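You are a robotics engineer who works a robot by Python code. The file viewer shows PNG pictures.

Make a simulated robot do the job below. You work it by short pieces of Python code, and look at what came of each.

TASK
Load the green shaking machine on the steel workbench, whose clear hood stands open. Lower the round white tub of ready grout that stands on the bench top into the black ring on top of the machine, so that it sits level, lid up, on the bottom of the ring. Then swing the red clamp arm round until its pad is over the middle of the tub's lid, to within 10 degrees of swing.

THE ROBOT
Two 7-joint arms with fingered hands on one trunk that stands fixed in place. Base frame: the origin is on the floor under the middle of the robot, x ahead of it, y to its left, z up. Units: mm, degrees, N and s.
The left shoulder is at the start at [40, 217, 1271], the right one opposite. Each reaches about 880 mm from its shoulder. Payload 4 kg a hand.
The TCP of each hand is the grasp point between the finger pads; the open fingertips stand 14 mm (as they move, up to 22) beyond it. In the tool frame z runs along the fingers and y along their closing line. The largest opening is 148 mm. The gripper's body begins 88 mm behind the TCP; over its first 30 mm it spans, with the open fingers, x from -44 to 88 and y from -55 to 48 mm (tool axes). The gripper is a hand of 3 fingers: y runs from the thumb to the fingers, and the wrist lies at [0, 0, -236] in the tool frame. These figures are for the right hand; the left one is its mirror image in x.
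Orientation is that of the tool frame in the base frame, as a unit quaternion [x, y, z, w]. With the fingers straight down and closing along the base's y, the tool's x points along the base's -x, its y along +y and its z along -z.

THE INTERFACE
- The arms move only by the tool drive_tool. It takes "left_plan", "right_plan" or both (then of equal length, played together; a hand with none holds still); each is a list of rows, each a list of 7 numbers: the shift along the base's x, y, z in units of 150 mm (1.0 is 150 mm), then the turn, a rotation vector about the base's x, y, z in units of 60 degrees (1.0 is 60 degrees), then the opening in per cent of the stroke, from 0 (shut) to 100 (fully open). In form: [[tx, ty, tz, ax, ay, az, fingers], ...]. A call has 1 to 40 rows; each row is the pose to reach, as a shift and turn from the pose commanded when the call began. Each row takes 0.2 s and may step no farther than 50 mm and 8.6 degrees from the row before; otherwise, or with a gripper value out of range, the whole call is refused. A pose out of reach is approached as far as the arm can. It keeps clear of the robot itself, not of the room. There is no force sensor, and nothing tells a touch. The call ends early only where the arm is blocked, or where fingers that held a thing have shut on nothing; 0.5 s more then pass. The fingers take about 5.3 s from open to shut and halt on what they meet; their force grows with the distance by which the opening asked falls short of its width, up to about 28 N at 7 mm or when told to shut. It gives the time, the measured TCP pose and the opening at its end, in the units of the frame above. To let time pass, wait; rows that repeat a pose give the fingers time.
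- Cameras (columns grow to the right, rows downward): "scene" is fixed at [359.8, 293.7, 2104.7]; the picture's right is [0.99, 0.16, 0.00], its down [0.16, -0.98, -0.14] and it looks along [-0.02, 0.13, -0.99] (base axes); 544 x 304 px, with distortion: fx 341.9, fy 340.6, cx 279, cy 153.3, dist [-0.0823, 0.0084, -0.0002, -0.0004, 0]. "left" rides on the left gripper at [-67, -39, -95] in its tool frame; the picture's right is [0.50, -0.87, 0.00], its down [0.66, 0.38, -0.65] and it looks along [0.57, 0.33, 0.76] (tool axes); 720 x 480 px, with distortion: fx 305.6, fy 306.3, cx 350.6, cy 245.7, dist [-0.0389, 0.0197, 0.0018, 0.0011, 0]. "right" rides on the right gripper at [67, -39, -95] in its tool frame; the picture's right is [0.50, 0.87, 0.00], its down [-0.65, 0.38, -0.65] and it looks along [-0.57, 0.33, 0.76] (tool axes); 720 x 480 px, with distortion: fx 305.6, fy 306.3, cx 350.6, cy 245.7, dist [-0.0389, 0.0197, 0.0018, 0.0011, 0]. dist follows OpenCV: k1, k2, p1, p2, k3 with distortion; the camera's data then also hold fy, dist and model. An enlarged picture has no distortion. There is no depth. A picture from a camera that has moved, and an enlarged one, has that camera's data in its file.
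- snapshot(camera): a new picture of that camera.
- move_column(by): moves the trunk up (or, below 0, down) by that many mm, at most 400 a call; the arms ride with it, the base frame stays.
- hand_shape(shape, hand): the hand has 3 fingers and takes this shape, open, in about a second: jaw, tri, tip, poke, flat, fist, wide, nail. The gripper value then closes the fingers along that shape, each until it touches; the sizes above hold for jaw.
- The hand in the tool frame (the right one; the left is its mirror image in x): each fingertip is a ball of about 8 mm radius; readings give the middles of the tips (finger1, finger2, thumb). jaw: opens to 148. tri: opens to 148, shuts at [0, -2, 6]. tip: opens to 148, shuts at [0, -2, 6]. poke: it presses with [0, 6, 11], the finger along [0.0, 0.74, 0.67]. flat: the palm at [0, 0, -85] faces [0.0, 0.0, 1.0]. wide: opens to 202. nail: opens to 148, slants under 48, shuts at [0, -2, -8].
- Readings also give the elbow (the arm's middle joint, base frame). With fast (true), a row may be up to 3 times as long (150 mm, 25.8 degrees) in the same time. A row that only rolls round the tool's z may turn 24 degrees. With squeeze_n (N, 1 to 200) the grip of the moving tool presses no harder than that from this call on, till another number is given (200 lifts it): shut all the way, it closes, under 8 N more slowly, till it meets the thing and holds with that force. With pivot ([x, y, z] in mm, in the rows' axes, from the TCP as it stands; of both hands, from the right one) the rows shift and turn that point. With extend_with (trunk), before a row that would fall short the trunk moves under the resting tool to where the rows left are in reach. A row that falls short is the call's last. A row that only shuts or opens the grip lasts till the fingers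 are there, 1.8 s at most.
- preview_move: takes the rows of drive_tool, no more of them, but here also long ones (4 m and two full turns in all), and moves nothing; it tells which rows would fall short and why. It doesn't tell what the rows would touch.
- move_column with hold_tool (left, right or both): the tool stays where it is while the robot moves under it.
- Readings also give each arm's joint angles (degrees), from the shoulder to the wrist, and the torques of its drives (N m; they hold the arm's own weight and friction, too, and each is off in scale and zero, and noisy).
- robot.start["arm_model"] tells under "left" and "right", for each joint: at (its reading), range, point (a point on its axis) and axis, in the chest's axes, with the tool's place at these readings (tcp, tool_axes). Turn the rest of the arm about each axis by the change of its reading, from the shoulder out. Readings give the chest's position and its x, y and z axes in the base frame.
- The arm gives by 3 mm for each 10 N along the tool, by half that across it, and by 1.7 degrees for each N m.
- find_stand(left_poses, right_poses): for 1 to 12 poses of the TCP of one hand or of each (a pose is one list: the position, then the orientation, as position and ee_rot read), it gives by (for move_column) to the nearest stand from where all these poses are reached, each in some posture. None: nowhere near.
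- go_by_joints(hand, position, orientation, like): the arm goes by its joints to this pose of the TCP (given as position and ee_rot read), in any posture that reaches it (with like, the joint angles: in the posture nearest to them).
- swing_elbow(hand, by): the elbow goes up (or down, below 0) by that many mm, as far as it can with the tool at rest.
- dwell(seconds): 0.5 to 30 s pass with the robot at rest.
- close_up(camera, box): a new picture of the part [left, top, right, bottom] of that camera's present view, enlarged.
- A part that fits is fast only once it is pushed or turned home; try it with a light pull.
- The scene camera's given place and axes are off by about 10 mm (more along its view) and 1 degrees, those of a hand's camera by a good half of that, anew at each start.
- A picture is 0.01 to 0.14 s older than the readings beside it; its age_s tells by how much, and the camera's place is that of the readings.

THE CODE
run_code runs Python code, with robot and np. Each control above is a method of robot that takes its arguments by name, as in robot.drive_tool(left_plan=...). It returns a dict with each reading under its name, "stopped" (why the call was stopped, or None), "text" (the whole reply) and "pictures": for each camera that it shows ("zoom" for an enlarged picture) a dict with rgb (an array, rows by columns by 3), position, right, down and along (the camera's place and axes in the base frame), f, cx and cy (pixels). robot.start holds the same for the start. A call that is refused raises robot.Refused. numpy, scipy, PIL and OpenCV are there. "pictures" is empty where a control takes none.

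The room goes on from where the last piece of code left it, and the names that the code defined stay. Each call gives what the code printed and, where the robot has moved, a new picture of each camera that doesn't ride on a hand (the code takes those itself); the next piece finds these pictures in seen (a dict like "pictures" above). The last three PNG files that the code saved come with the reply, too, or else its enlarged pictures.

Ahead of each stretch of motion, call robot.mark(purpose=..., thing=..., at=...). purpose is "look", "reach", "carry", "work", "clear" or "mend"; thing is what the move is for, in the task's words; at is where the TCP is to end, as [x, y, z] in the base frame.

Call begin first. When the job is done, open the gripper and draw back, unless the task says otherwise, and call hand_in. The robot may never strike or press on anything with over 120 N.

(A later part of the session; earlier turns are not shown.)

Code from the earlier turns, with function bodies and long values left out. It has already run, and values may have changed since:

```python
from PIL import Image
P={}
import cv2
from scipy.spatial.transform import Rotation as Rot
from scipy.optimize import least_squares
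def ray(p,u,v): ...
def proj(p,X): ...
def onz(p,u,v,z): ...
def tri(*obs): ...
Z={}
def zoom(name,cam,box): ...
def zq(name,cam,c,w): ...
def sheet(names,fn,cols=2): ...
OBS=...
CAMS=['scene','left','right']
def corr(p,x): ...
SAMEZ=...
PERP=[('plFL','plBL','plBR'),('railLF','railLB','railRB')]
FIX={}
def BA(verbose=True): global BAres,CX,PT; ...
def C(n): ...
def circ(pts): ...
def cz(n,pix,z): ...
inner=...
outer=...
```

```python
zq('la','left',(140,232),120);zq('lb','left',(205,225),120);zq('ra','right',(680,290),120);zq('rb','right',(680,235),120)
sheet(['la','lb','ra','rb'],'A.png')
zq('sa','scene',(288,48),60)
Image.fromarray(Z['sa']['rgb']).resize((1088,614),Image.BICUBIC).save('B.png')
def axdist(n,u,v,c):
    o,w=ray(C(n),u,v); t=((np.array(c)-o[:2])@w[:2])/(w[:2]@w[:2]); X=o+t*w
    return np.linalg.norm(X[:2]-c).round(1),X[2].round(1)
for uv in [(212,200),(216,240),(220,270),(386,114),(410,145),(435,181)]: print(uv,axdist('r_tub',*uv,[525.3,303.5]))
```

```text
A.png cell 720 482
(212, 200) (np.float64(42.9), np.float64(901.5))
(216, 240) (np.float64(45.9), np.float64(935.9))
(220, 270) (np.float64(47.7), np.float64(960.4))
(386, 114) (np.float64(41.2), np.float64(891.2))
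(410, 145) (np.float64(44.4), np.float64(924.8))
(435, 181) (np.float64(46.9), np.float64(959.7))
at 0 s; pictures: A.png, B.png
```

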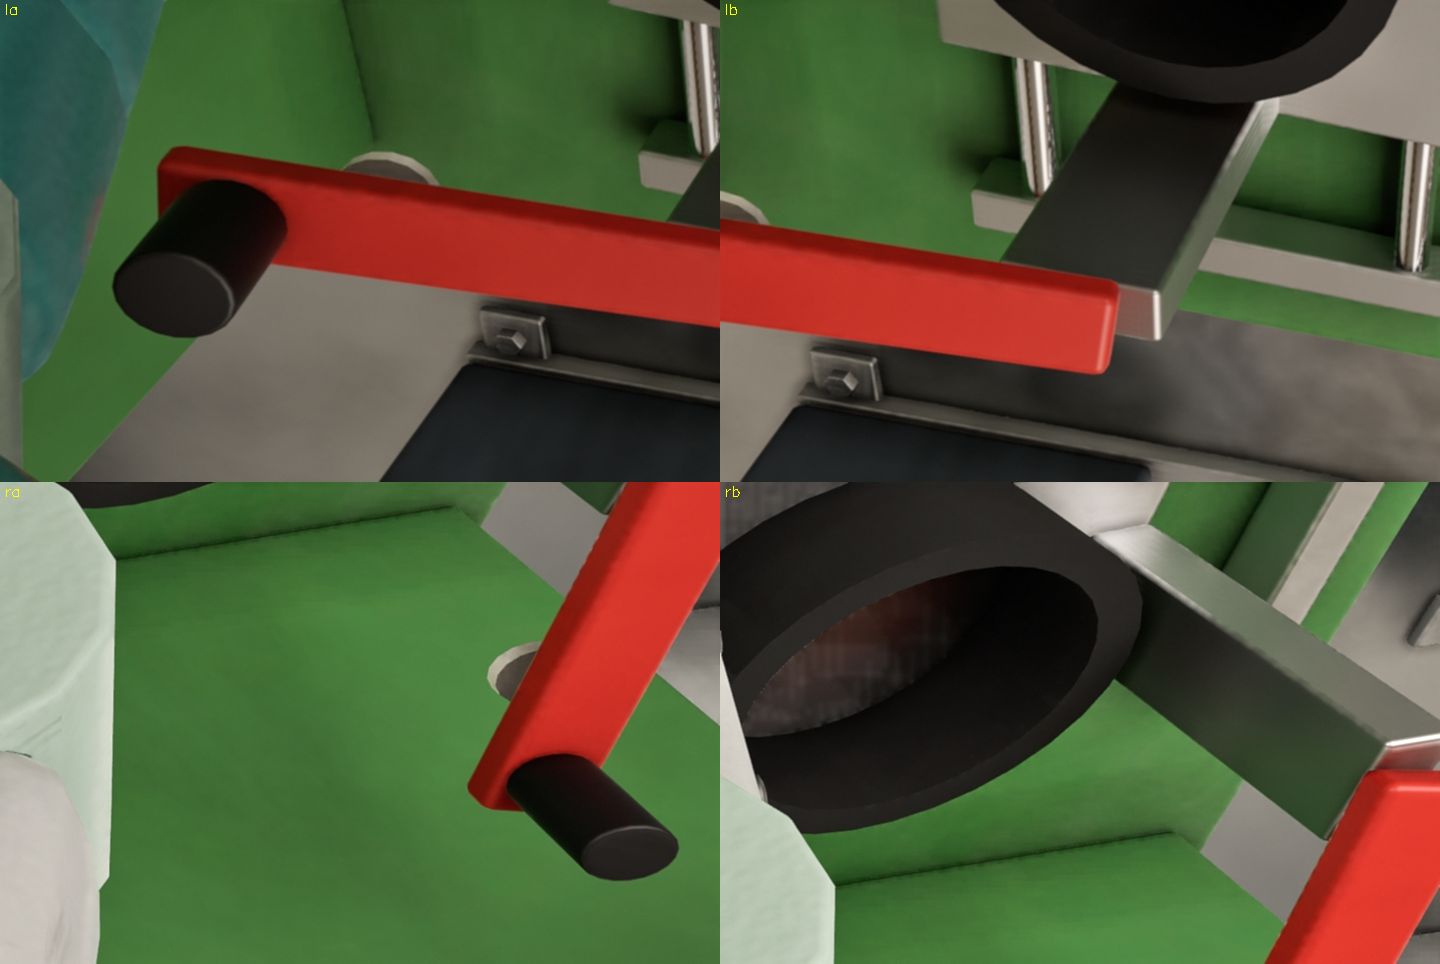

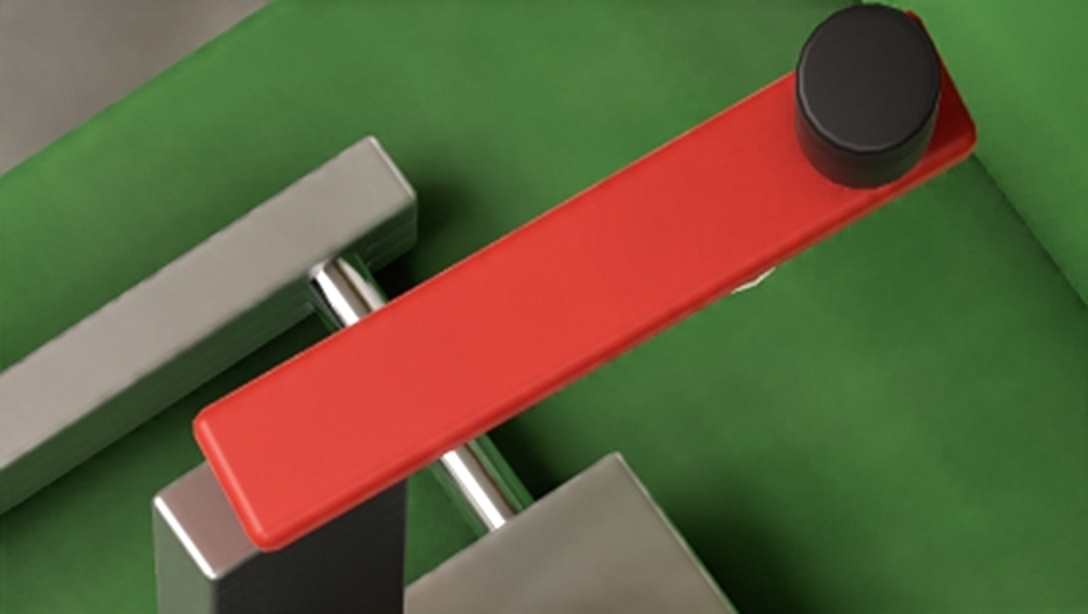

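```python
def T(*o): return tri(*[(C(n),u,v) for n,u,v in o])
print('knob top',T(('la',173,295),('ra',630,853-482),('sa',868/2,76/2)))
print('knob base',T(('la',230,221),('ra',556,781-482),('sa',865/2,120/2)))
print('near outer top',T(('lb',1100-720,370),('sa',200/2,420/2)))
print('near inner top',T(('lb',1111-720,293),('sa',265/2,537/2),('rb',1386-720,787-482)))
print('far inner top',T(('la',162,168),('sa',972/2,128/2),('ra',488,805-482)))
print('far inner bot',T(('la',177,148),('sa',972/2,148/2),('ra',470,790-482)))
print('post back inner', T(('lb',1000-720,262),('rb',1327-720,838-482)))
print('post front inner', T(('lb',1157-720,291),('rb',1387-720,745-482),('sa',214/2,575/2)))
print('post front outer', T(('lb',1158-720,338),('sa',157/2,500/2)))
for z in (1165,1170,1175,1180,1185):
    print(z,'pad',cz('la',[(343,169),(360,156),(385,152),(410,157),(430,170),(439,185)],z),cz('ra',[(540,642-482),(515,648-482),(495,662-482),(488,677-482),(493,692-482),(510,702-482)],z))
print(cz('la',[(114,285),(130,260),(160,252),(200,260),(230,290),(228,320),(190,337),(140,323)],1240))
```

```text
knob top (array([ 370.9,  720.7, 1240.6]), [0.1, 0.3, 0.3])
knob base (array([ 371.4,  729.1, 1210.3]), [0.2, 0.3, 0.1])
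near outer top (array([ 277.5,  673.9, 1186. ]), [0.1, 0.1])
near inner top (array([ 291. ,  658.9, 1180.2]), [0.9, 0.7, 0.7])
far inner top (array([ 387.9,  732.4, 1206.6]), [0.4, 0.1, 0.4])
far inner bot (array([ 388.6,  732.4, 1200.2]), [0.3, 0.1, 0.2])
post back inner (array([ 309.3,  680.4, 1173.2]), [0.2, 0.2])
post front inner (array([ 283.2,  654.4, 1173. ]), [0.5, 0.4, 0.3])
post front outer (array([ 272. ,  665.2, 1173.1]), [0.1, 0.1])
1165 pad (array([348.8, 738.3]), np.float64(11.8), np.float64(0.56)) (array([352.3, 755.9]), np.float64(16.2), np.float64(1.34))
1170 pad (array([349.9, 732.8]), np.float64(11.6), np.float64(0.55)) (array([351.8, 746.1]), np.float64(16.0), np.float64(1.32))
1175 pad (array([350.9, 727.3]), np.float64(11.4), np.float64(0.55)) (array([351.3, 736.3]), np.float64(15.8), np.float64(1.3))
1180 pad (array([352. , 721.9]), np.float64(11.3), np.float64(0.54)) (array([350.7, 726.5]), np.float64(15.5), np.float64(1.29))
1185 pad (array([353.1, 716.4]), np.float64(11.1), np.float64(0.53)) (array([350.2, 716.7]), np.float64(15.3), np.float64(1.27))
(array([370.5, 721. ]), np.float64(12.1), np.float64(1.26))
at 0 s; pictures: none, as the robot has not moved
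```

```python
eu=PT['plBL']-PT['plFL'];eu[2]=0;eu/=np.linalg.norm(eu);ev=np.cross([0,0,1],eu)
print(eu,ev,(PT['plFL']+PT['plBR'])/2)
def uvz(X): X=np.array(X,float);return np.array([X@eu,X@ev,X[2]]).round(1)
def xyz(u,v,z): return u*eu+v*ev+np.array([0,0,z])
w=T(('la',375,141),('ra',455,507-482),('s_ring',300,28));print('wall foot',w,uvz(w[0]))
for k in PT: print(k,uvz(PT[k]))
print('tip',uvz([462.8,461.3,1287.2]))
zq('rh','right',(620,400),240);zq('lh','left',(90,60),200);zq('lh2','left',(160,340),240);zq('sh','scene',(390,50),200)
sheet(['rh','lh','lh2','sh'],'A.png')
```

```text
[0.70691091 0.7073026  0.        ] [-0.7073026   0.70691091  0.        ] [ 346.14727553  615.67941411 1065.48202736]
wall foot (array([ 339. ,  858.9, 1044.5]), [0.6, 1.8, 1.4]) [ 847.1  367.4 1044.5]
knob [ 772.   247.1 1240.3]
plFL [ 603.1  277.7 1065.4]
plBL [ 757.5  277.7 1065.7]
plBR [ 757.2  103.1 1065.5]
railLF [ 603.5  355.4 1055. ]
railLB [ 759.4  354.7 1055.2]
railRB [ 757.7   26.8 1054.8]
railRBi [ 757.6   40.8 1055. ]
boltFR [531.5 -25.8 923.2]
boltBR [865.1 -27.8 923.2]
boltN [573.7 583.4 923.1]
screw1 [ 69.5 230.4 267.6]
screw2 [177.8 167.1 265.1]
bench [ 432.1 -391.7  914.6]
benchB [1109.9 -396.7  914.6]
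trig [1035.7 -244.4 1109.9]
lid [ 585.6 -155.7 1004.8]
postF [ 663.   278.2 1172.8]
postFi [ 662.9  262.1 1172.9]
tip [ 6.5340e+02 -1.2000e+00  1.2872e+03]
A.png cell 720 482
at 0 s; pictures: A.png
```

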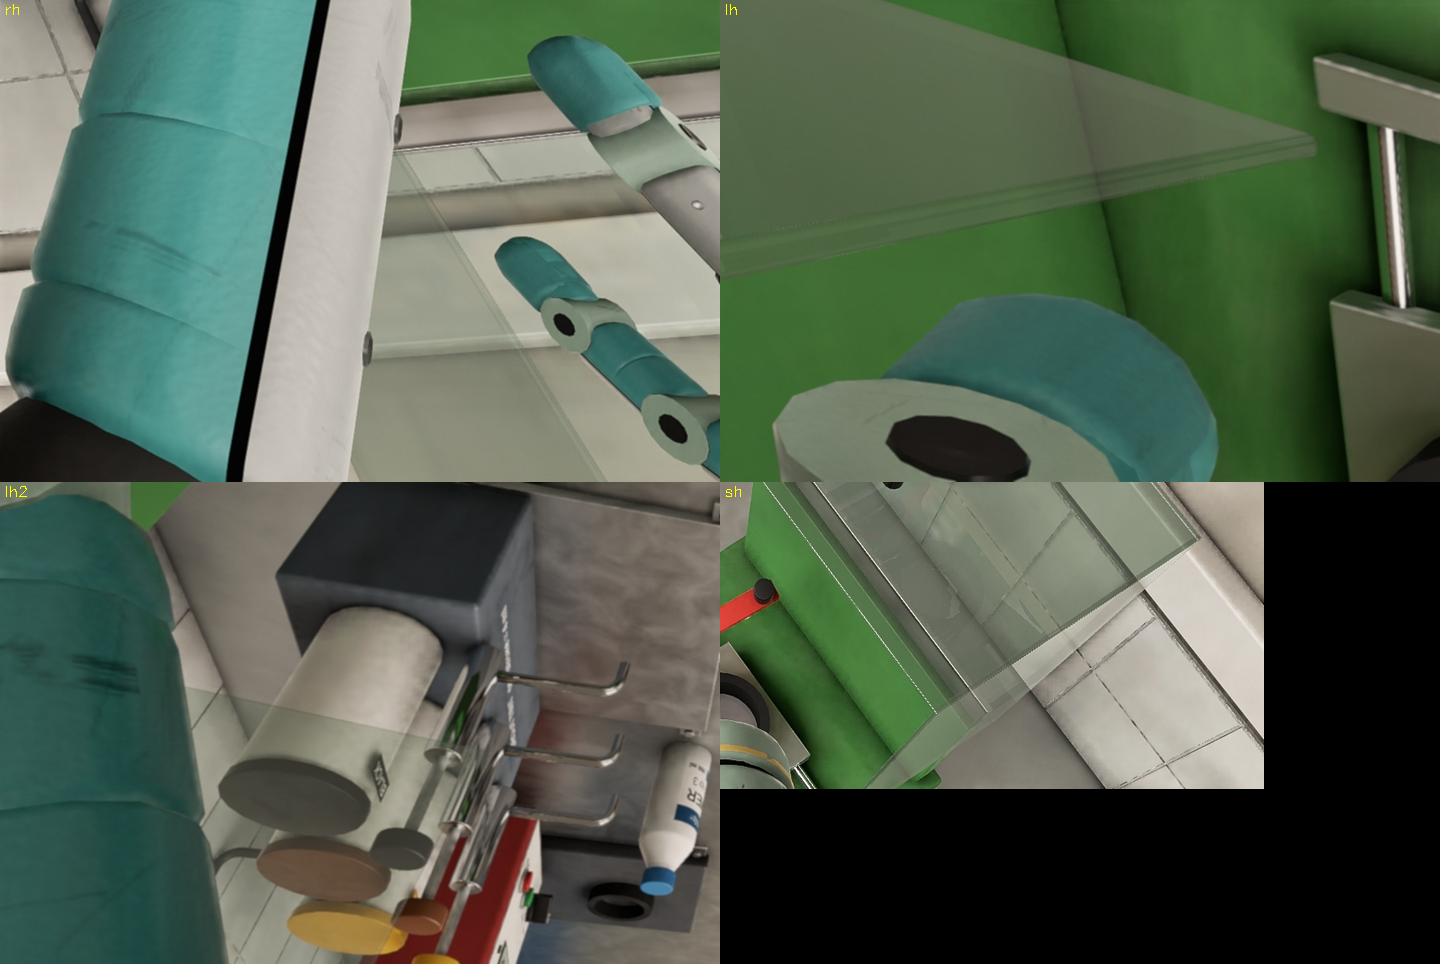

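```python
def onv(n,u,v,vv):
    o,w=ray(C(n),u,v);return uvz(o+w*(vv-o@ev)/(w@ev))
for nm,a in dict(top=('sh',1199-720,538-482),top2=('sh',1143-720,590-482),hinge=('sh',987-720,712-482),walltop=('sh',937-720,713-482),mid=('sh',1012-720,665-482),lh1=('lh',0,275),lh2=('lh',880-720,0),lh3=('lh',1315-720,145),rh=('rh',400,150),rh2=('rh',600,480)).items():
    print(nm,onv(*a,0))
print('left wall',onv('lh2',186,687-482,380),onv('lh2',462,741-482,380))
print('walltop',onv('sh',937-720,713-482,13))
print(uvz([360.5,378.9,1435.1]),uvz([383.2,13.6,1463]))
import inspect
print([m for m in dir(robot) if not m.startswith('_')])
```

```text
top [ 920.     0.  1552.9]
top2 [ 925.8   -0.  1471.8]
hinge [ 823.8   -0.  1360.3]
walltop [ 688.5   -0.  1584.3]
mid [ 755.6   -0.  1565.5]
lh1 [ 664.5   -0.  1397.3]
lh2 [ 739.5    0.  1264.4]
lh3 [ 656.9   -0.  1279.4]
rh [ 665.3   -0.  1365.2]
rh2 [ 680.    -0.  1482.1]
left wall [ 789.5  380.  1281.1] [ 662.3  380.  1290.4]
walltop [ 740.8   13.  1465.4]
[ 522.8   12.9 1435.1] [ 280.5 -261.4 1463. ]
['Refused', 'start']
at 0 s; pictures: none, as the robot has not moved
```

```python
R0=Rot.from_quat([0,1,0,0])
def Rz(a): return Rot.from_euler('z',a,degrees=True)
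ST=robot.start
cmdP=np.array(ST['left_position'],float);cmdR=Rot.from_quat(ST['left_ee_rot'])
def rows_of(poses,P0=None,Rr=None):
    P0=cmdP if P0 is None else P0;Rr=cmdR if Rr is None else Rr
    return [[*((np.array(p)-P0)/150).tolist(),*(np.degrees((R*Rr.inv()).as_rotvec())/60).tolist(),float(g)] for p,R,g in poses]
ax=np.array([0.139,-0.160,0.977]);ax/=np.linalg.norm(ax)
for yaw,yend in ((-75,-135),(45,-37)):
    Rg=Rz(yaw)*R0
    Re=Rz(yend)*R0; Rk=Rot.from_rotvec(ax*np.radians(83))*Re
    poses=[([525.5,304,1060],Rg,100),([525.5,304,995],Rg,100),(xyz(570,-140,1180),Rg,100),(xyz(540,0,1220),Rg,100),(xyz(600,150,1220),Rg,100),([346,616,1220],Rg,100),([346,616,1146],Rg,100),([346,616,1260],Rg,100),([371,712,1280],Rk,100),([371,723,1232],Rk,100),([362,601,1205],Re,100),([362,601,1300],Re,100)]
    r=robot.preview_move(left_plan=rows_of(poses));print(yaw,r['text'],[k for k in r])
```

```text
-75 every row is in reach
left fingertips at the last pose, as now bent (base frame): [[339.0, 521.0, 1296.0], [439.0, 621.0, 1296.0], [302.0, 658.0, 1296.0]] ['stopped', 'text', 'every row is in reach', 'left fingertips at the last pose, as now bent (base frame)', 'pictures']
45 every row is in reach
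left fingertips at the last pose, as now bent (base frame): [[442.0, 590.0, 1296.0], [328.0, 675.0, 1296.0], [311.0, 534.0, 1296.0]] ['stopped', 'text', 'every row is in reach', 'left fingertips at the last pose, as now bent (base frame)', 'pictures']
at 0 s; pictures: scene
```

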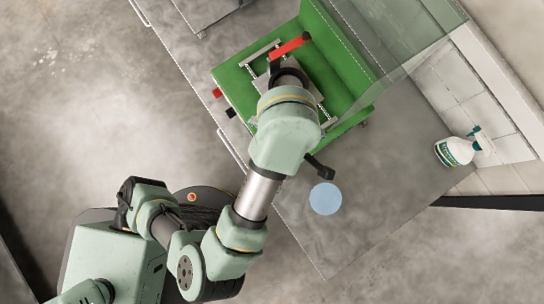

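```python
from scipy.interpolate import CubicSpline,PchipInterpolator
from scipy.spatial.transform import Slerp
def bez(pts,t):
    pts=[np.array(p,float) for p in pts]
    while len(pts)>1: pts=[a+(b-a)*t for a,b in zip(pts[:-1],pts[1:])]
    return pts[0]
def ease(n,ramp=0.3):
    t=(np.arange(n)+.5)/n; v=np.sin(np.minimum(1,np.minimum(t,1-t)/ramp)*np.pi/2); return np.cumsum(v)/v.sum()
def along(fn,n,ramp=0.3):
    ts=np.linspace(0,1,400);X=np.array([fn(t) for t in ts]);s=np.r_[0,np.cumsum(np.linalg.norm(np.diff(X,axis=0),axis=1))]
    e=ease(n,ramp);return [fn(np.interp(a*s[-1],s,ts)) for a in e],e
LOG=[]
def check(poses):
    Ps=np.array([cmdP]+[p for p,_,_ in poses]);Rs=[cmdR]+[R for _,R,_ in poses]
    return np.linalg.norm(np.diff(Ps,axis=0),axis=1).max().round(1),round(max(np.degrees((b*a.inv()).magnitude()) for a,b in zip(Rs[:-1],Rs[1:])),1)
def go(poses,**kw):
    global cmdP,cmdR,last
    print('steps',check(poses))
    r=robot.drive_tool(left_plan=rows_of(poses),**kw);last=r;LOG.append(r)
    if r['stopped'] is None: cmdP=np.array(poses[-1][0],float);cmdR=poses[-1][1]
    else: cmdP=np.array(r['left_position'],float);cmdR=Rot.from_quat(r['left_ee_rot'])
    print(r['text']);return r
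Rg=Rz(-75)*R0
pts,e=along(lambda t:bez([cmdP,[470,305,1340],[525.5,304,1220],[525.5,304,1070]],t),14)
sl=Slerp([0,1],Rot.concatenate([cmdR,Rg]))
poses=[(p,sl(min(1,a)),100) for p,a in zip(pts,e)]
print([uvz(p).tolist() for p in pts])
robot.mark(purpose='reach',thing='round white tub of ready grout',at=[525.5,304,995])
go(poses)
for c in ['left','right']:
    p=robot.snapshot(camera=c)['pictures'][c];p['cam']=c;Z[c+'1']=p
    Image.fromarray(p['rgb']).resize((1440,960),Image.LANCZOS).save(c+'1.png')
```

```text
[[524.0, 7.2, 1430.8], [527.3, -8.8, 1418.3], [532.9, -31.9, 1398.0], [540.0, -57.6, 1371.7], [547.8, -81.4, 1342.1], [555.7, -102.0, 1310.2], [563.4, -119.2, 1276.3], [570.5, -132.9, 1240.7], [576.5, -143.1, 1203.8], [581.3, -150.3, 1166.0], [584.5, -154.5, 1129.0], [586.1, -156.3, 1097.8], [586.5, -156.8, 1077.2], [586.5, -156.8, 1070.0]]
steps (np.float64(38.8), np.float64(6.8))
time_s: 5.0
left_position: [524.6, 301.7, 1073.6]
left_ee_rot: [0.608, 0.794, -0.003, -0.001]
left_grip_width: 147.5
left_shape: jaw
left_fingertips: [[-70.8, 40.4, 5.4], [71.1, 41.1, 5.2], [-0.4, -81.3, 6.3]]
left_joint angles: [125.2, -15.1, 141.9, 93.3, -112.7, -63.8, -16.2]
left_joint torques: [18.87, -1.68, -3.4, -2.68, 0.12, 0.05, -0.04]
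left_elbow: [346.8, 137.2, 1460.5]
right_position: [383.2, 13.2, 1463.5]
right_ee_rot: [0.0, 1.0, 0.0, -0.001]
right_grip_width: 147.8
right_shape: jaw
right_fingertips: [[70.7, 40.8, 5.6], [-70.8, 41.2, 6.7], [0.6, -82.1, 6.0]]
right_joint angles: [149.4, 1.1, -106.3, 58.1, -87.9, 142.7, 93.0]
right_joint torques: [12.75, 4.33, 2.92, -3.67, -0.01, -0.07, -0.21]
right_elbow: [233.6, -195.7, 1579.6]
left joints allow a turn about the tool's z of: [160.0, -190.0]
trunk travel left (down, up): [-441.0, 65.0]
chest position: [5.5, 1.2, 1271.2]
chest axes: [[1.0, 0.0, -0.0043], [0.0, 1.0, -0.0005], [0.0043, 0.0005, 1.0]]
at 5 s; pictures: scene, left1.png, right1.png
```

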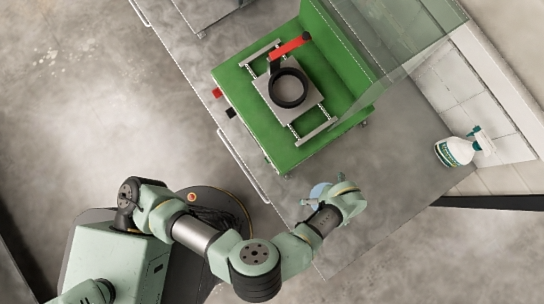

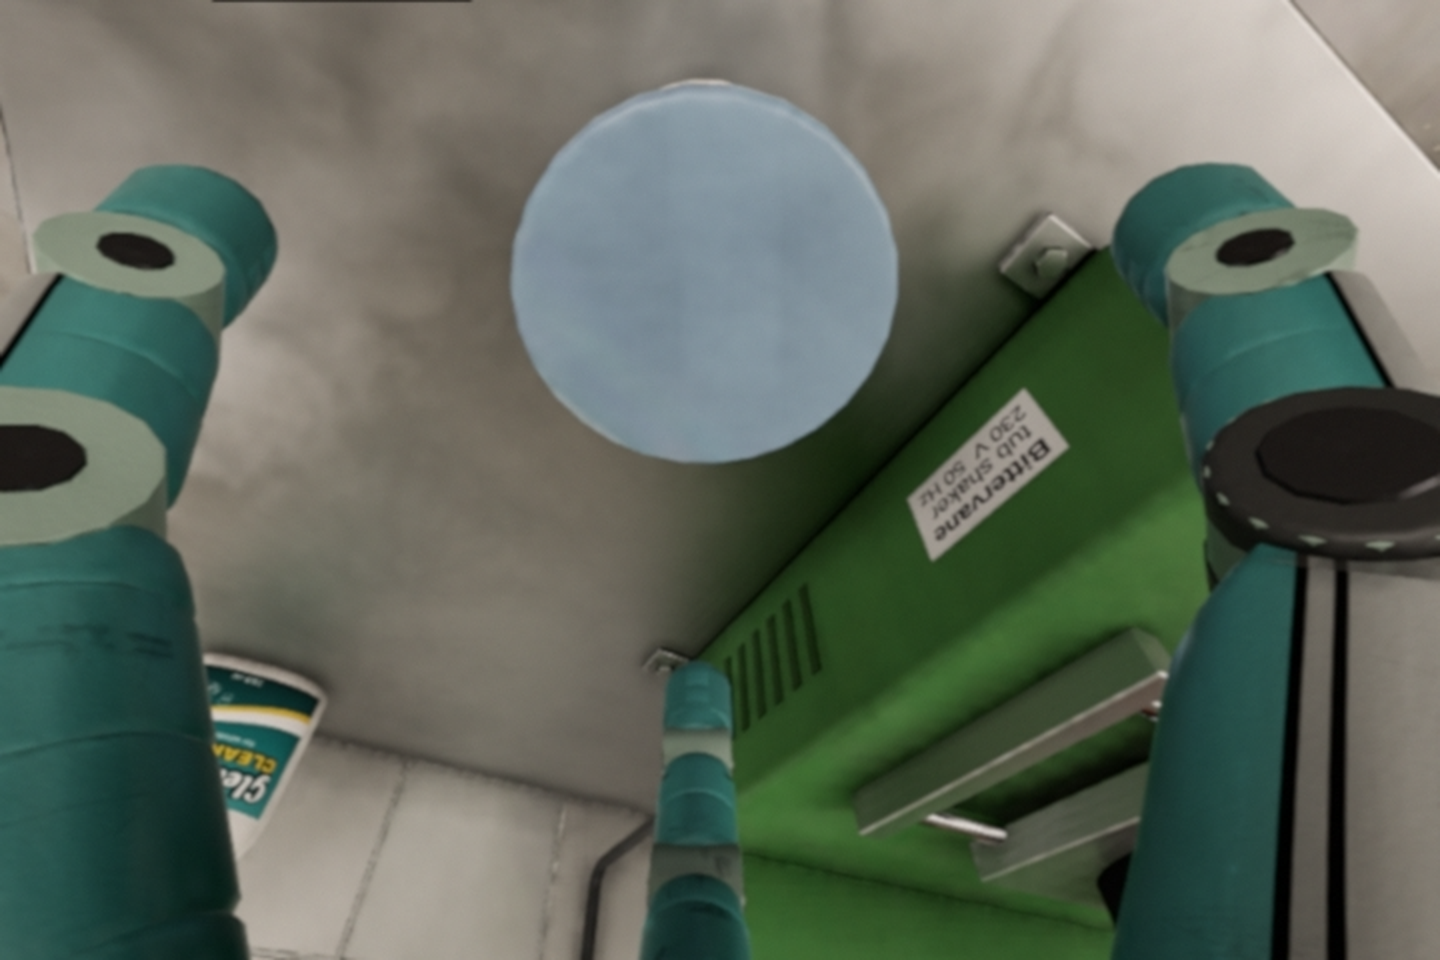

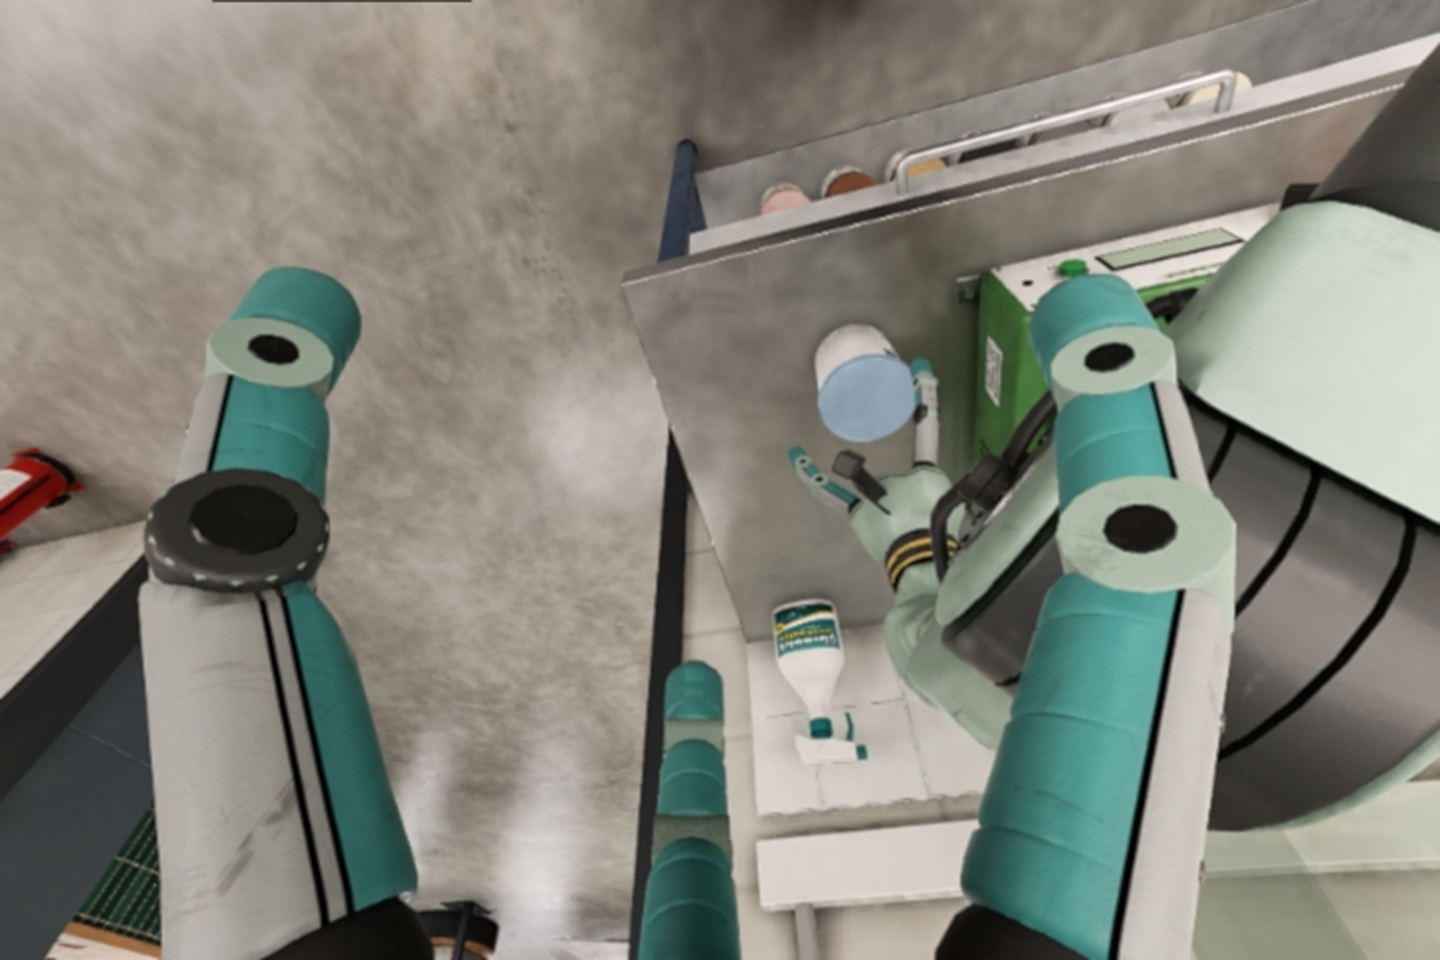

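```python
r=robot.snapshot(camera='left');print(r['text'],[k for k in r]);print({k:v for k,v in Z['left1'].items() if k!='rgb'})
zq('m1','left',(515,150),150);zq('m2','left',(500,385),190);zq('m3','left',(352,137),320);zq('m4','right',(430,210),120)
sheet(['m1','m2','m3','m4'],'A.png')
zq('m5','scene',(290,92),110);zq('m6','scene',(295,150),110)
sheet(['m5','m6'],'B.png',cols=1);Image.open('B.png').resize((1088,1228),Image.BICUBIC).save('B.png')
zq('m7','left',(495,237),150);zq('m8','left',(350,335),120)
sheet(['m7','m8'],'C.png')
```

```text
taken ['stopped', 'text', 'taken', 'pictures']
{'position': array([ 504.8,  226.4, 1168.4]), 'right': array([-0.9664,  0.2567,  0.0033]), 'down': array([0.1968, 0.7323, 0.6519]), 'along': array([ 0.1649,  0.6307, -0.7583]), 'f': 305.6, 'cx': 350.6, 'cy': 245.7, 'fy': 306.3, 'dist': array([-0.0389,  0.0197,  0.0018,  0.0011,  0.    ]), 'model': 'radial', 'age_s': 0.102, 'cam': 'left'}
A.png cell 720 482
B.png cell 544 307
C.png cell 720 482
at 5 s; pictures: A.png, B.png, C.png
```

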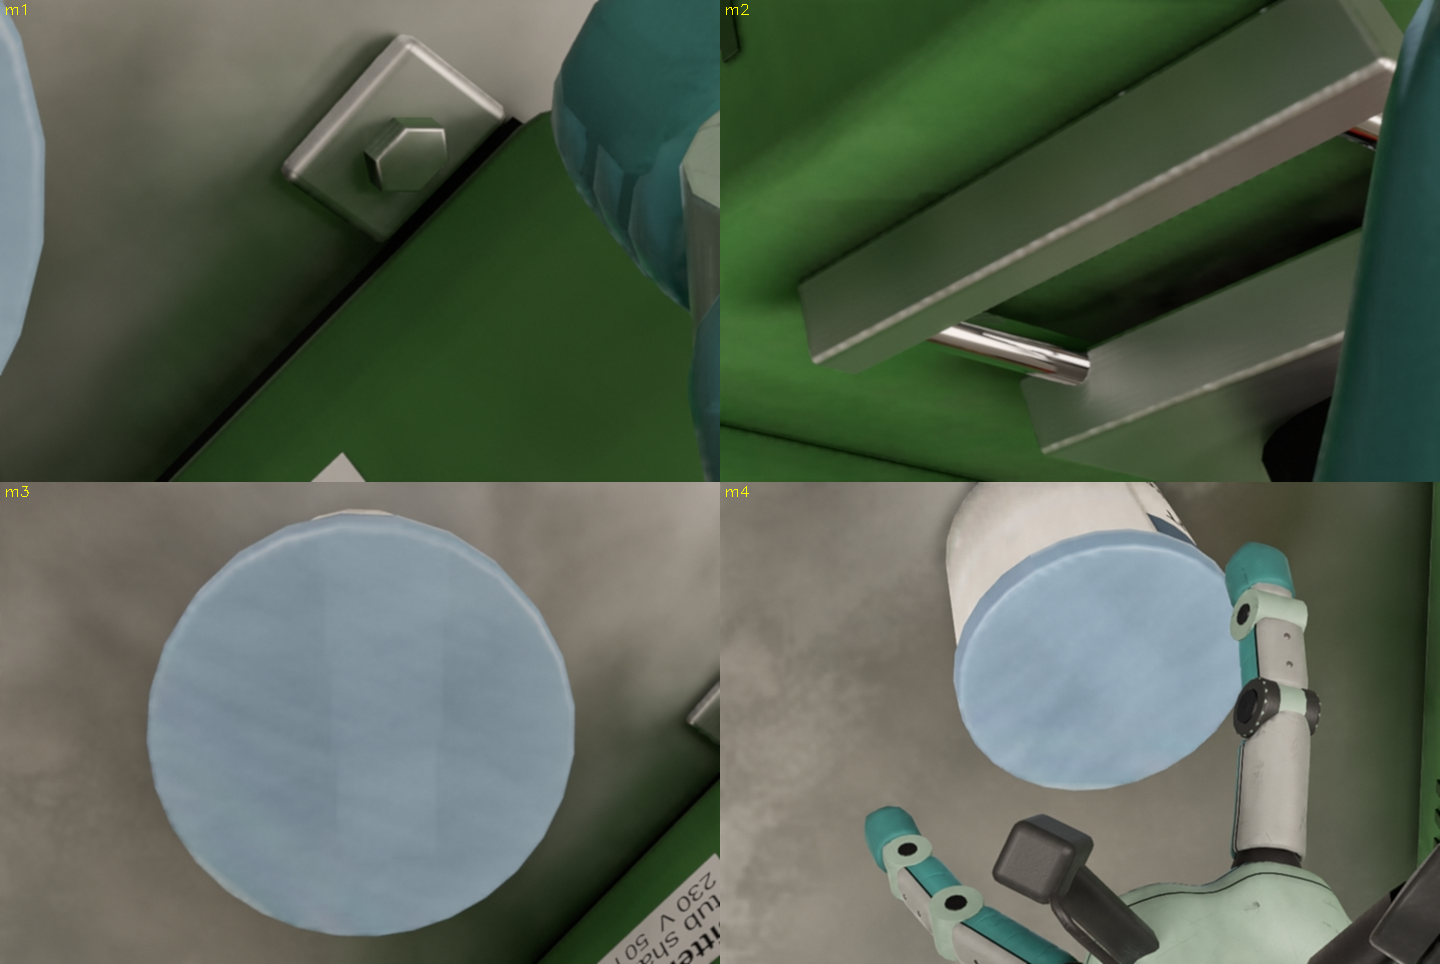

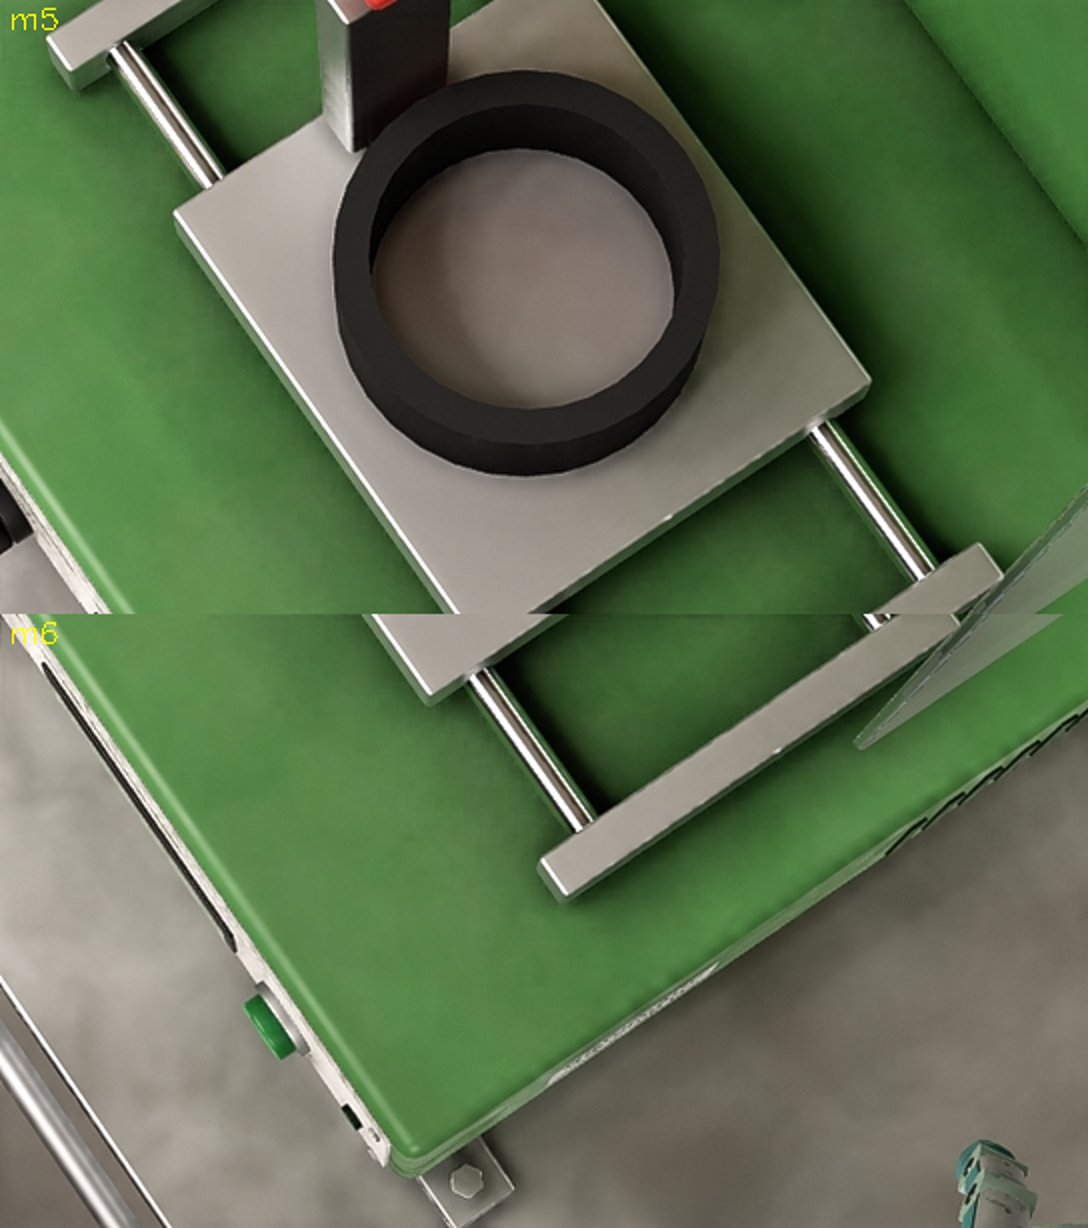

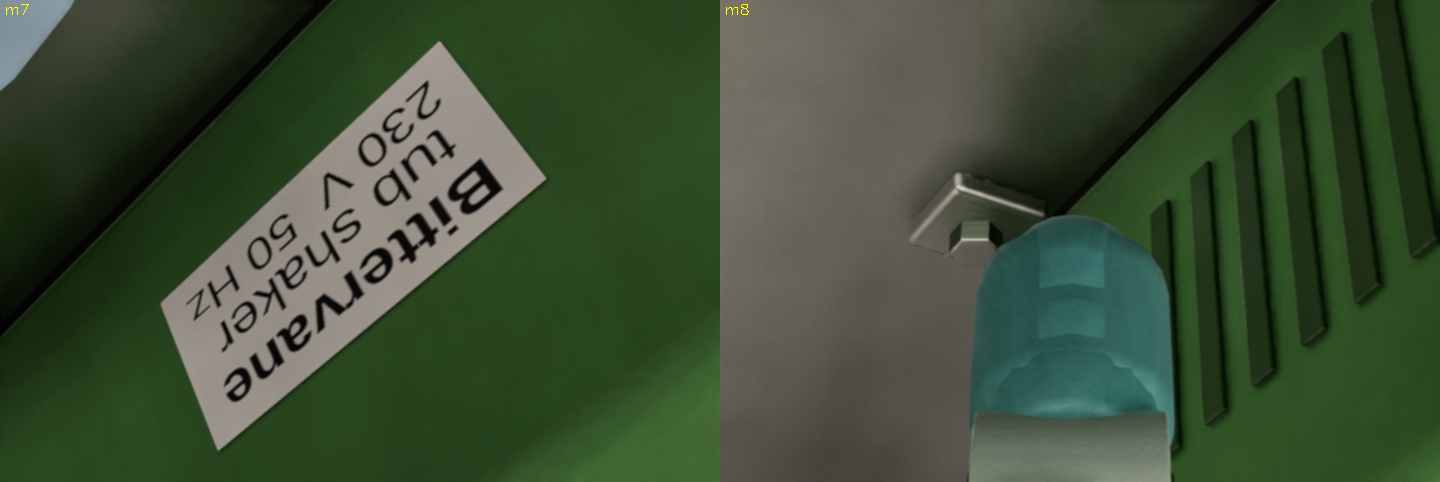

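```python
OBS['boltFR']+=[('m1',412,160),('m6',466/2,(1181-614)/2)]
OBS['boltBR']+=[('m8',974-720,253)]
OBS['railRB']+=[('m2',814-720,360)]
OBS['plBR']+=[('m2',1044-720,451),('m5',870/2,381/2)]
OBS['railRF']=[('m2',1384-720,63),('m6',565/2,(895-614)/2),('l2',909-720,287)]
OBS['railRFi']=[('m6',539/2,(862-614)/2),('l2',903-720,356)]
OBS['lab1']=[('m7',440,41),('r_tub',676,120),('r2',1042-720,319)]
OBS['lab2']=[('m7',547,179),('r_tub',711,165),('r2',1080-720,369),('l2',1099-720,84)]
OBS['lab3']=[('m7',218,451),('r_tub',701,311)]
OBS['lab4']=[('m7',160,303),('r_tub',668,264)]
SAMEZ[1]+=['railRF','railRFi']
OBS['knob']=[('la',173,295),('ra',630,853-482),('sa',868/2,76/2)]
BA()
lidpx=[(150,715),(153,775),(180,845),(235,902),(310,931),(375,935),(440,921),(500,886),(550,825),(571,760),(571,705),(548,632),(505,575),(450,541),(390,526),(330,527),(275,542),(225,575),(178,630)]
lidpx=[(u,v-482) for u,v in lidpx]
for z in (1000,1003,1006,1009,1012):
    print(z,cz('m3',lidpx,z),cz('s_tub',[(189,157),(319,157),(253,91),(253,223),(300,110),(300,203)],z),cz('r_tub',[(486,280),(330,404),(226,320),(370,184),(460,343),(260,383),(270,222),(460,212)],z))
rin=np.array([(369,258),(684,258),(526,104),(528,409),(415,149),(640,152),(640,364),(415,365)])/2
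rout=np.array([(333,258),(720,258),(526,70),(390,124),(665,126),(526,444)])/2
for z in (1098,1102,1106,1110):
    print(z,cz('m5',rin,z),cz('m5',rout,z),cz('l_ring',inner,z),cz('l_ring',outer,z))
```

```text
knob [ 367.8  723.6 1236.8] [[-0.2, 0.4], [-0.1, -0.4], [0.6, 0.6]]
plFL [ 225.1  624.9 1059.7] [[-0.4, 0.1], [-0.7, -0.4], [0.2, -0.6]]
plBL [ 335.5  735.2 1059.7] [[-0.7, -0.3], [0.1, -0.5]]
plBR [ 460.   610.3 1059.3] [[0.2, -0.0], [0.5, -0.1], [-0.1, 0.3], [0.4, -0.7]]
railLF [ 170.4  679.8 1050.2] [[-0.8, 0.3], [-0.4, -0.1]]
railLB [ 282.   790.6 1050.3] [[0.2, -1.0], [0.4, -0.5]]
railRB [ 514.8  555.7 1049.7] [[0.4, 1.2], [-0.0, 0.4], [-0.7, 1.0], [0.4, 0.2]]
railRBi [ 504.7  565.5 1050.1] [[-0.0, 0.4], [-0.1, 0.1]]
boltFR [390.7 356.3 918.3] [[-0.4, -0.2], [1.3, -0.2], [-0.1, -0.3], [0.6, 0.3]]
boltBR [630.2 592.9 918.2] [[-0.8, -0.1], [-0.4, 1.9], [0.3, -0.5]]
boltN [-13.1 820.1 918.1] [[0.0, 1.1], [-0.5, 0.8]]
screw1 [-118.4  208.8  266.5] [[-0.0, -0.1], [0.1, -0.1]]
screw2 [  3.6 240.8 265.3] [[-0.0, -0.1], [0.1, -0.1]]
bench [582.1  24.8 907.4] [[0.6, 0.2], [0.2, -0.3]]
benchB [1069.   505.6  907.4] [[-0.3, -0.2], [-0.3, 0.4]]
trig [ 906.9  561.6 1104.8] [[0.8, 0.8], [1.0, -0.5]]
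lid [522.4 303.  999.4] [[-2.4, -1.2], [-1.1, 0.8]]
postF [ 267.9  667.7 1168.8] [[0.1, 0.2], [-0.0, 0.1]]
postFi [ 279.2  656.3 1168.8] [[-1.0, -0.2], [-0.0, -0.1], [-0.1, 0.2]]
railRF [ 403.5  445.  1050.5] [[-0.4, 0.0], [1.1, 0.2], [0.9, 0.9]]
railRFi [ 393.3  454.9 1050.2] [[1.1, -0.9], [0.5, 0.0]]
lab1 [411.6 391.8 949.2] [[0.1, 0.5], [-0.7, -0.2], [-0.3, -0.8]]
lab2 [411.6 392.  988.6] [[0.1, -0.5], [0.4, 0.8], [1.2, -0.5], [-0.6, -0.8]]
lab3 [461.1 441.3 988.1] [[0.1, -0.3], [0.2, 0.7]]
lab4 [461.1 440.6 949. ] [[-0.1, 0.7], [-0.8, -1.7]]
[[ 2.880e+00  6.910e+00 -1.880e+00 -9.100e-01  3.800e-01 -8.600e-01]
 [-5.100e-01  1.110e+00  7.560e+00  1.000e-02 -1.000e-02  4.200e-01]
 [ 1.800e-01 -1.850e+00 -1.164e+01 -1.000e-02  3.000e-02 -1.700e-01]] 15.905189831637497
{'knob': [2.3, 2.2, 3.9], 'plFL': [2.0, 2.0, 4.0], 'lid': [1.5, 1.9, 4.7]}
1000 (array([524.2, 304.1]), np.float64(53.7), np.float64(0.4)) (array([524.3, 302.6]), np.float64(52.0), np.float64(0.36)) (array([525.1, 304.7]), np.float64(52.6), np.float64(0.33))
1003 (array([523.9, 302.8]), np.float64(52.7), np.float64(0.39)) (array([523.9, 302.6]), np.float64(51.9), np.float64(0.36)) (array([524. , 302.9]), np.float64(52.3), np.float64(0.33))
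1006 (array([523.6, 301.4]), np.float64(51.7), np.float64(0.38)) (array([523.5, 302.5]), np.float64(51.7), np.float64(0.36)) (array([522.8, 301.2]), np.float64(52.0), np.float64(0.33))
1009 (array([523.3, 300.1]), np.float64(50.7), np.float64(0.38)) (array([523. , 302.5]), np.float64(51.6), np.float64(0.36)) (array([521.7, 299.4]), np.float64(51.8), np.float64(0.33))
1012 (array([523. , 298.8]), np.float64(49.7), np.float64(0.37)) (array([522.6, 302.4]), np.float64(51.5), np.float64(0.35)) (array([520.5, 297.6]), np.float64(51.5), np.float64(0.33))
1098 (array([342.3, 618.7]), np.float64(50.0), np.float64(0.12)) (array([342.4, 618.9]), np.float64(61.4), np.float64(0.12)) (array([341.1, 618.2]), np.float64(49.4), np.float64(0.82)) (array([341.9, 618.8]), np.float64(61.9), np.float64(0.58))
1102 (array([342.4, 617.4]), np.float64(49.8), np.float64(0.12)) (array([342.5, 617.6]), np.float64(61.1), np.float64(0.12)) (array([341.8, 615.6]), np.float64(48.9), np.float64(0.81)) (array([342.6, 616.2]), np.float64(61.3), np.float64(0.58))
1106 (array([342.5, 616.1]), np.float64(49.6), np.float64(0.12)) (array([342.6, 616.3]), np.float64(60.9), np.float64(0.12)) (array([342.6, 613. ]), np.float64(48.5), np.float64(0.8)) (array([343.4, 613.7]), np.float64(60.8), np.float64(0.57))
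1110 (array([342.6, 614.8]), np.float64(49.4), np.float64(0.12)) (array([342.6, 614.9]), np.float64(60.6), np.float64(0.12)) (array([343.4, 610.5]), np.float64(48.0), np.float64(0.8)) (array([344.1, 611.1]), np.float64(60.2), np.float64(0.56))
at 5 s; pictures: none, as the robot has not moved
```

```python
Pt=np.array(last['left_position']);Rt=Rot.from_quat(last['left_ee_rot'])
def finger_pt(n,u,v,tip,off):
    o,w=ray(C(n),u,v);o=Rt.inv().apply(o-Pt);w=Rt.inv().apply(w)
    er=np.array([tip[0],tip[1],0]);er/=np.linalg.norm(er);nn=np.cross([0,0,1],er);nn*=np.sign(nn@o)
    X=o+w*(off-o@nn)/(w@nn);return round(X@er,1),round(X[2],1)
f1,f2,th=last['left_fingertips']
for off in (9,11,13):
    print(off,'f1',finger_pt('left1',135/2,250/2,f1,off),finger_pt('left1',15/2,457/2,f1,off),'th',finger_pt('left1',1255/2,246/2,th,off),finger_pt('left1',1360/2,455/2,th,off))
print(Rt.inv().apply(T(('left1',135/2,250/2),('m4',907-720,849-482))[0]-Pt),Rt.inv().apply(T(('left1',15/2,457/2),('m4',956-720,903-482))[0]-Pt))
print(Rt.inv().apply(T(('left1',1255/2,246/2),('m4',1243-720,614-482))[0]-Pt),Rt.inv().apply(T(('left1',1360/2,455/2),('m4',1247-720,708-482))[0]-Pt))
tips=Rt.apply(last['left_fingertips'])+Pt
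print(proj(C('m4'),tips)+[720,482],proj(C('left1'),tips)*2,proj(C('m6'),tips)*2+[0,614])
tips0=Rot.from_quat(ST['left_ee_rot']).apply(ST['left_fingertips'])+ST['left_position']
print(proj(C('rh'),tips0))
```

```text
9 f1 (np.float64(81.3), np.float64(-18.8)) (np.float64(70.2), np.float64(-50.6)) th (np.float64(79.7), np.float64(-18.1)) (np.float64(67.8), np.float64(-50.1))
11 f1 (np.float64(79.6), np.float64(-21.4)) (np.float64(68.9), np.float64(-52.1)) th (np.float64(78.1), np.float64(-20.7)) (np.float64(66.7), np.float64(-51.5))
13 f1 (np.float64(78.0), np.float64(-24.1)) (np.float64(67.7), np.float64(-53.5)) th (np.float64(76.5), np.float64(-23.4)) (np.float64(65.5), np.float64(-53.0))
[-74.81245463  31.26986471 -20.03327714] [-65.2027087   24.78262231 -52.21492516]
[-10.79417264 -78.43434582 -20.10918279] [-12.33797782 -65.87160552 -52.48176721]
[[ 899.33972723  825.90627006]
 [1270.28344717  910.53821903]
 [1255.46204147  569.36126657]] [[ 246.23064471  245.44221654]
 [ 704.02346345  685.08846175]
 [1156.0884243   236.99694598]] [[1030.56942892 1623.75473035]
 [ 982.72204063 1165.55362023]
 [ 616.49045148 1429.21256748]]
[[ 538.04952656  248.39867337]
 [1116.31010458   57.70218051]
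 [ 578.29712845   50.94696245]]
at 5 s; pictures: none, as the robot has not moved
```

```python
cmdP=np.array(last['left_position'],float)
tgt=np.array([524,303,994.])
e=ease(6,0.4)
poses=[(cmdP+(tgt-cmdP)*a,Rg,100-12*(i+1)/6) for i,a in enumerate(e)]+[(tgt,Rg,0)]
go(poses)
for c in ['left']:
    p=robot.snapshot(camera=c)['pictures'][c];p['cam']=c;Z[c+'2']=p
    Image.fromarray(p['rgb']).resize((1440,960),Image.LANCZOS).save(c+'2.png')
zq('g1','right',(435,200),150);Image.fromarray(Z['g1']['rgb']).save('g1.png')
```

```text
steps (np.float64(18.5), np.float64(0.0))
time_s: 9.5
left_position: [522.5, 302.9, 992.4]
left_ee_rot: [0.608, 0.794, -0.003, -0.002]
left_grip_width: 96.3
left_shape: jaw
left_fingertips: [[-48.4, 27.5, 6.7], [50.9, 28.8, 5.8], [0.8, -54.8, 6.5]]
left_joint angles: [115.7, -14.8, 142.2, 93.6, -105.7, -56.3, -24.7]
left_joint torques: [22.47, -1.54, -4.69, -3.01, 0.19, 0.34, -0.08]
left_elbow: [375.3, 140.7, 1401.4]
right_position: [383.4, 13.1, 1463.6]
right_ee_rot: [0.0, 1.0, 0.0, -0.001]
right_grip_width: 147.8
right_shape: jaw
right_fingertips: [[70.7, 40.8, 5.6], [-70.8, 41.2, 6.7], [0.6, -82.1, 6.0]]
right_joint angles: [149.3, 1.2, -106.1, 58.4, -87.8, 142.4, 93.5]
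right_joint torques: [12.55, 4.46, 2.7, -3.65, 0.02, -0.03, -0.19]
right_elbow: [233.3, -195.3, 1584.8]
left joints allow a turn about the tool's z of: [150.0, -190.0]
trunk travel left (down, up): [-441.0, 65.0]
chest position: [4.8, -0.3, 1270.8]
chest axes: [[1.0, 0.0, -0.0047], [0.0, 1.0, -0.0005], [0.0047, 0.0005, 1.0]]
at 10 s; pictures: scene, left2.png, g1.png
```

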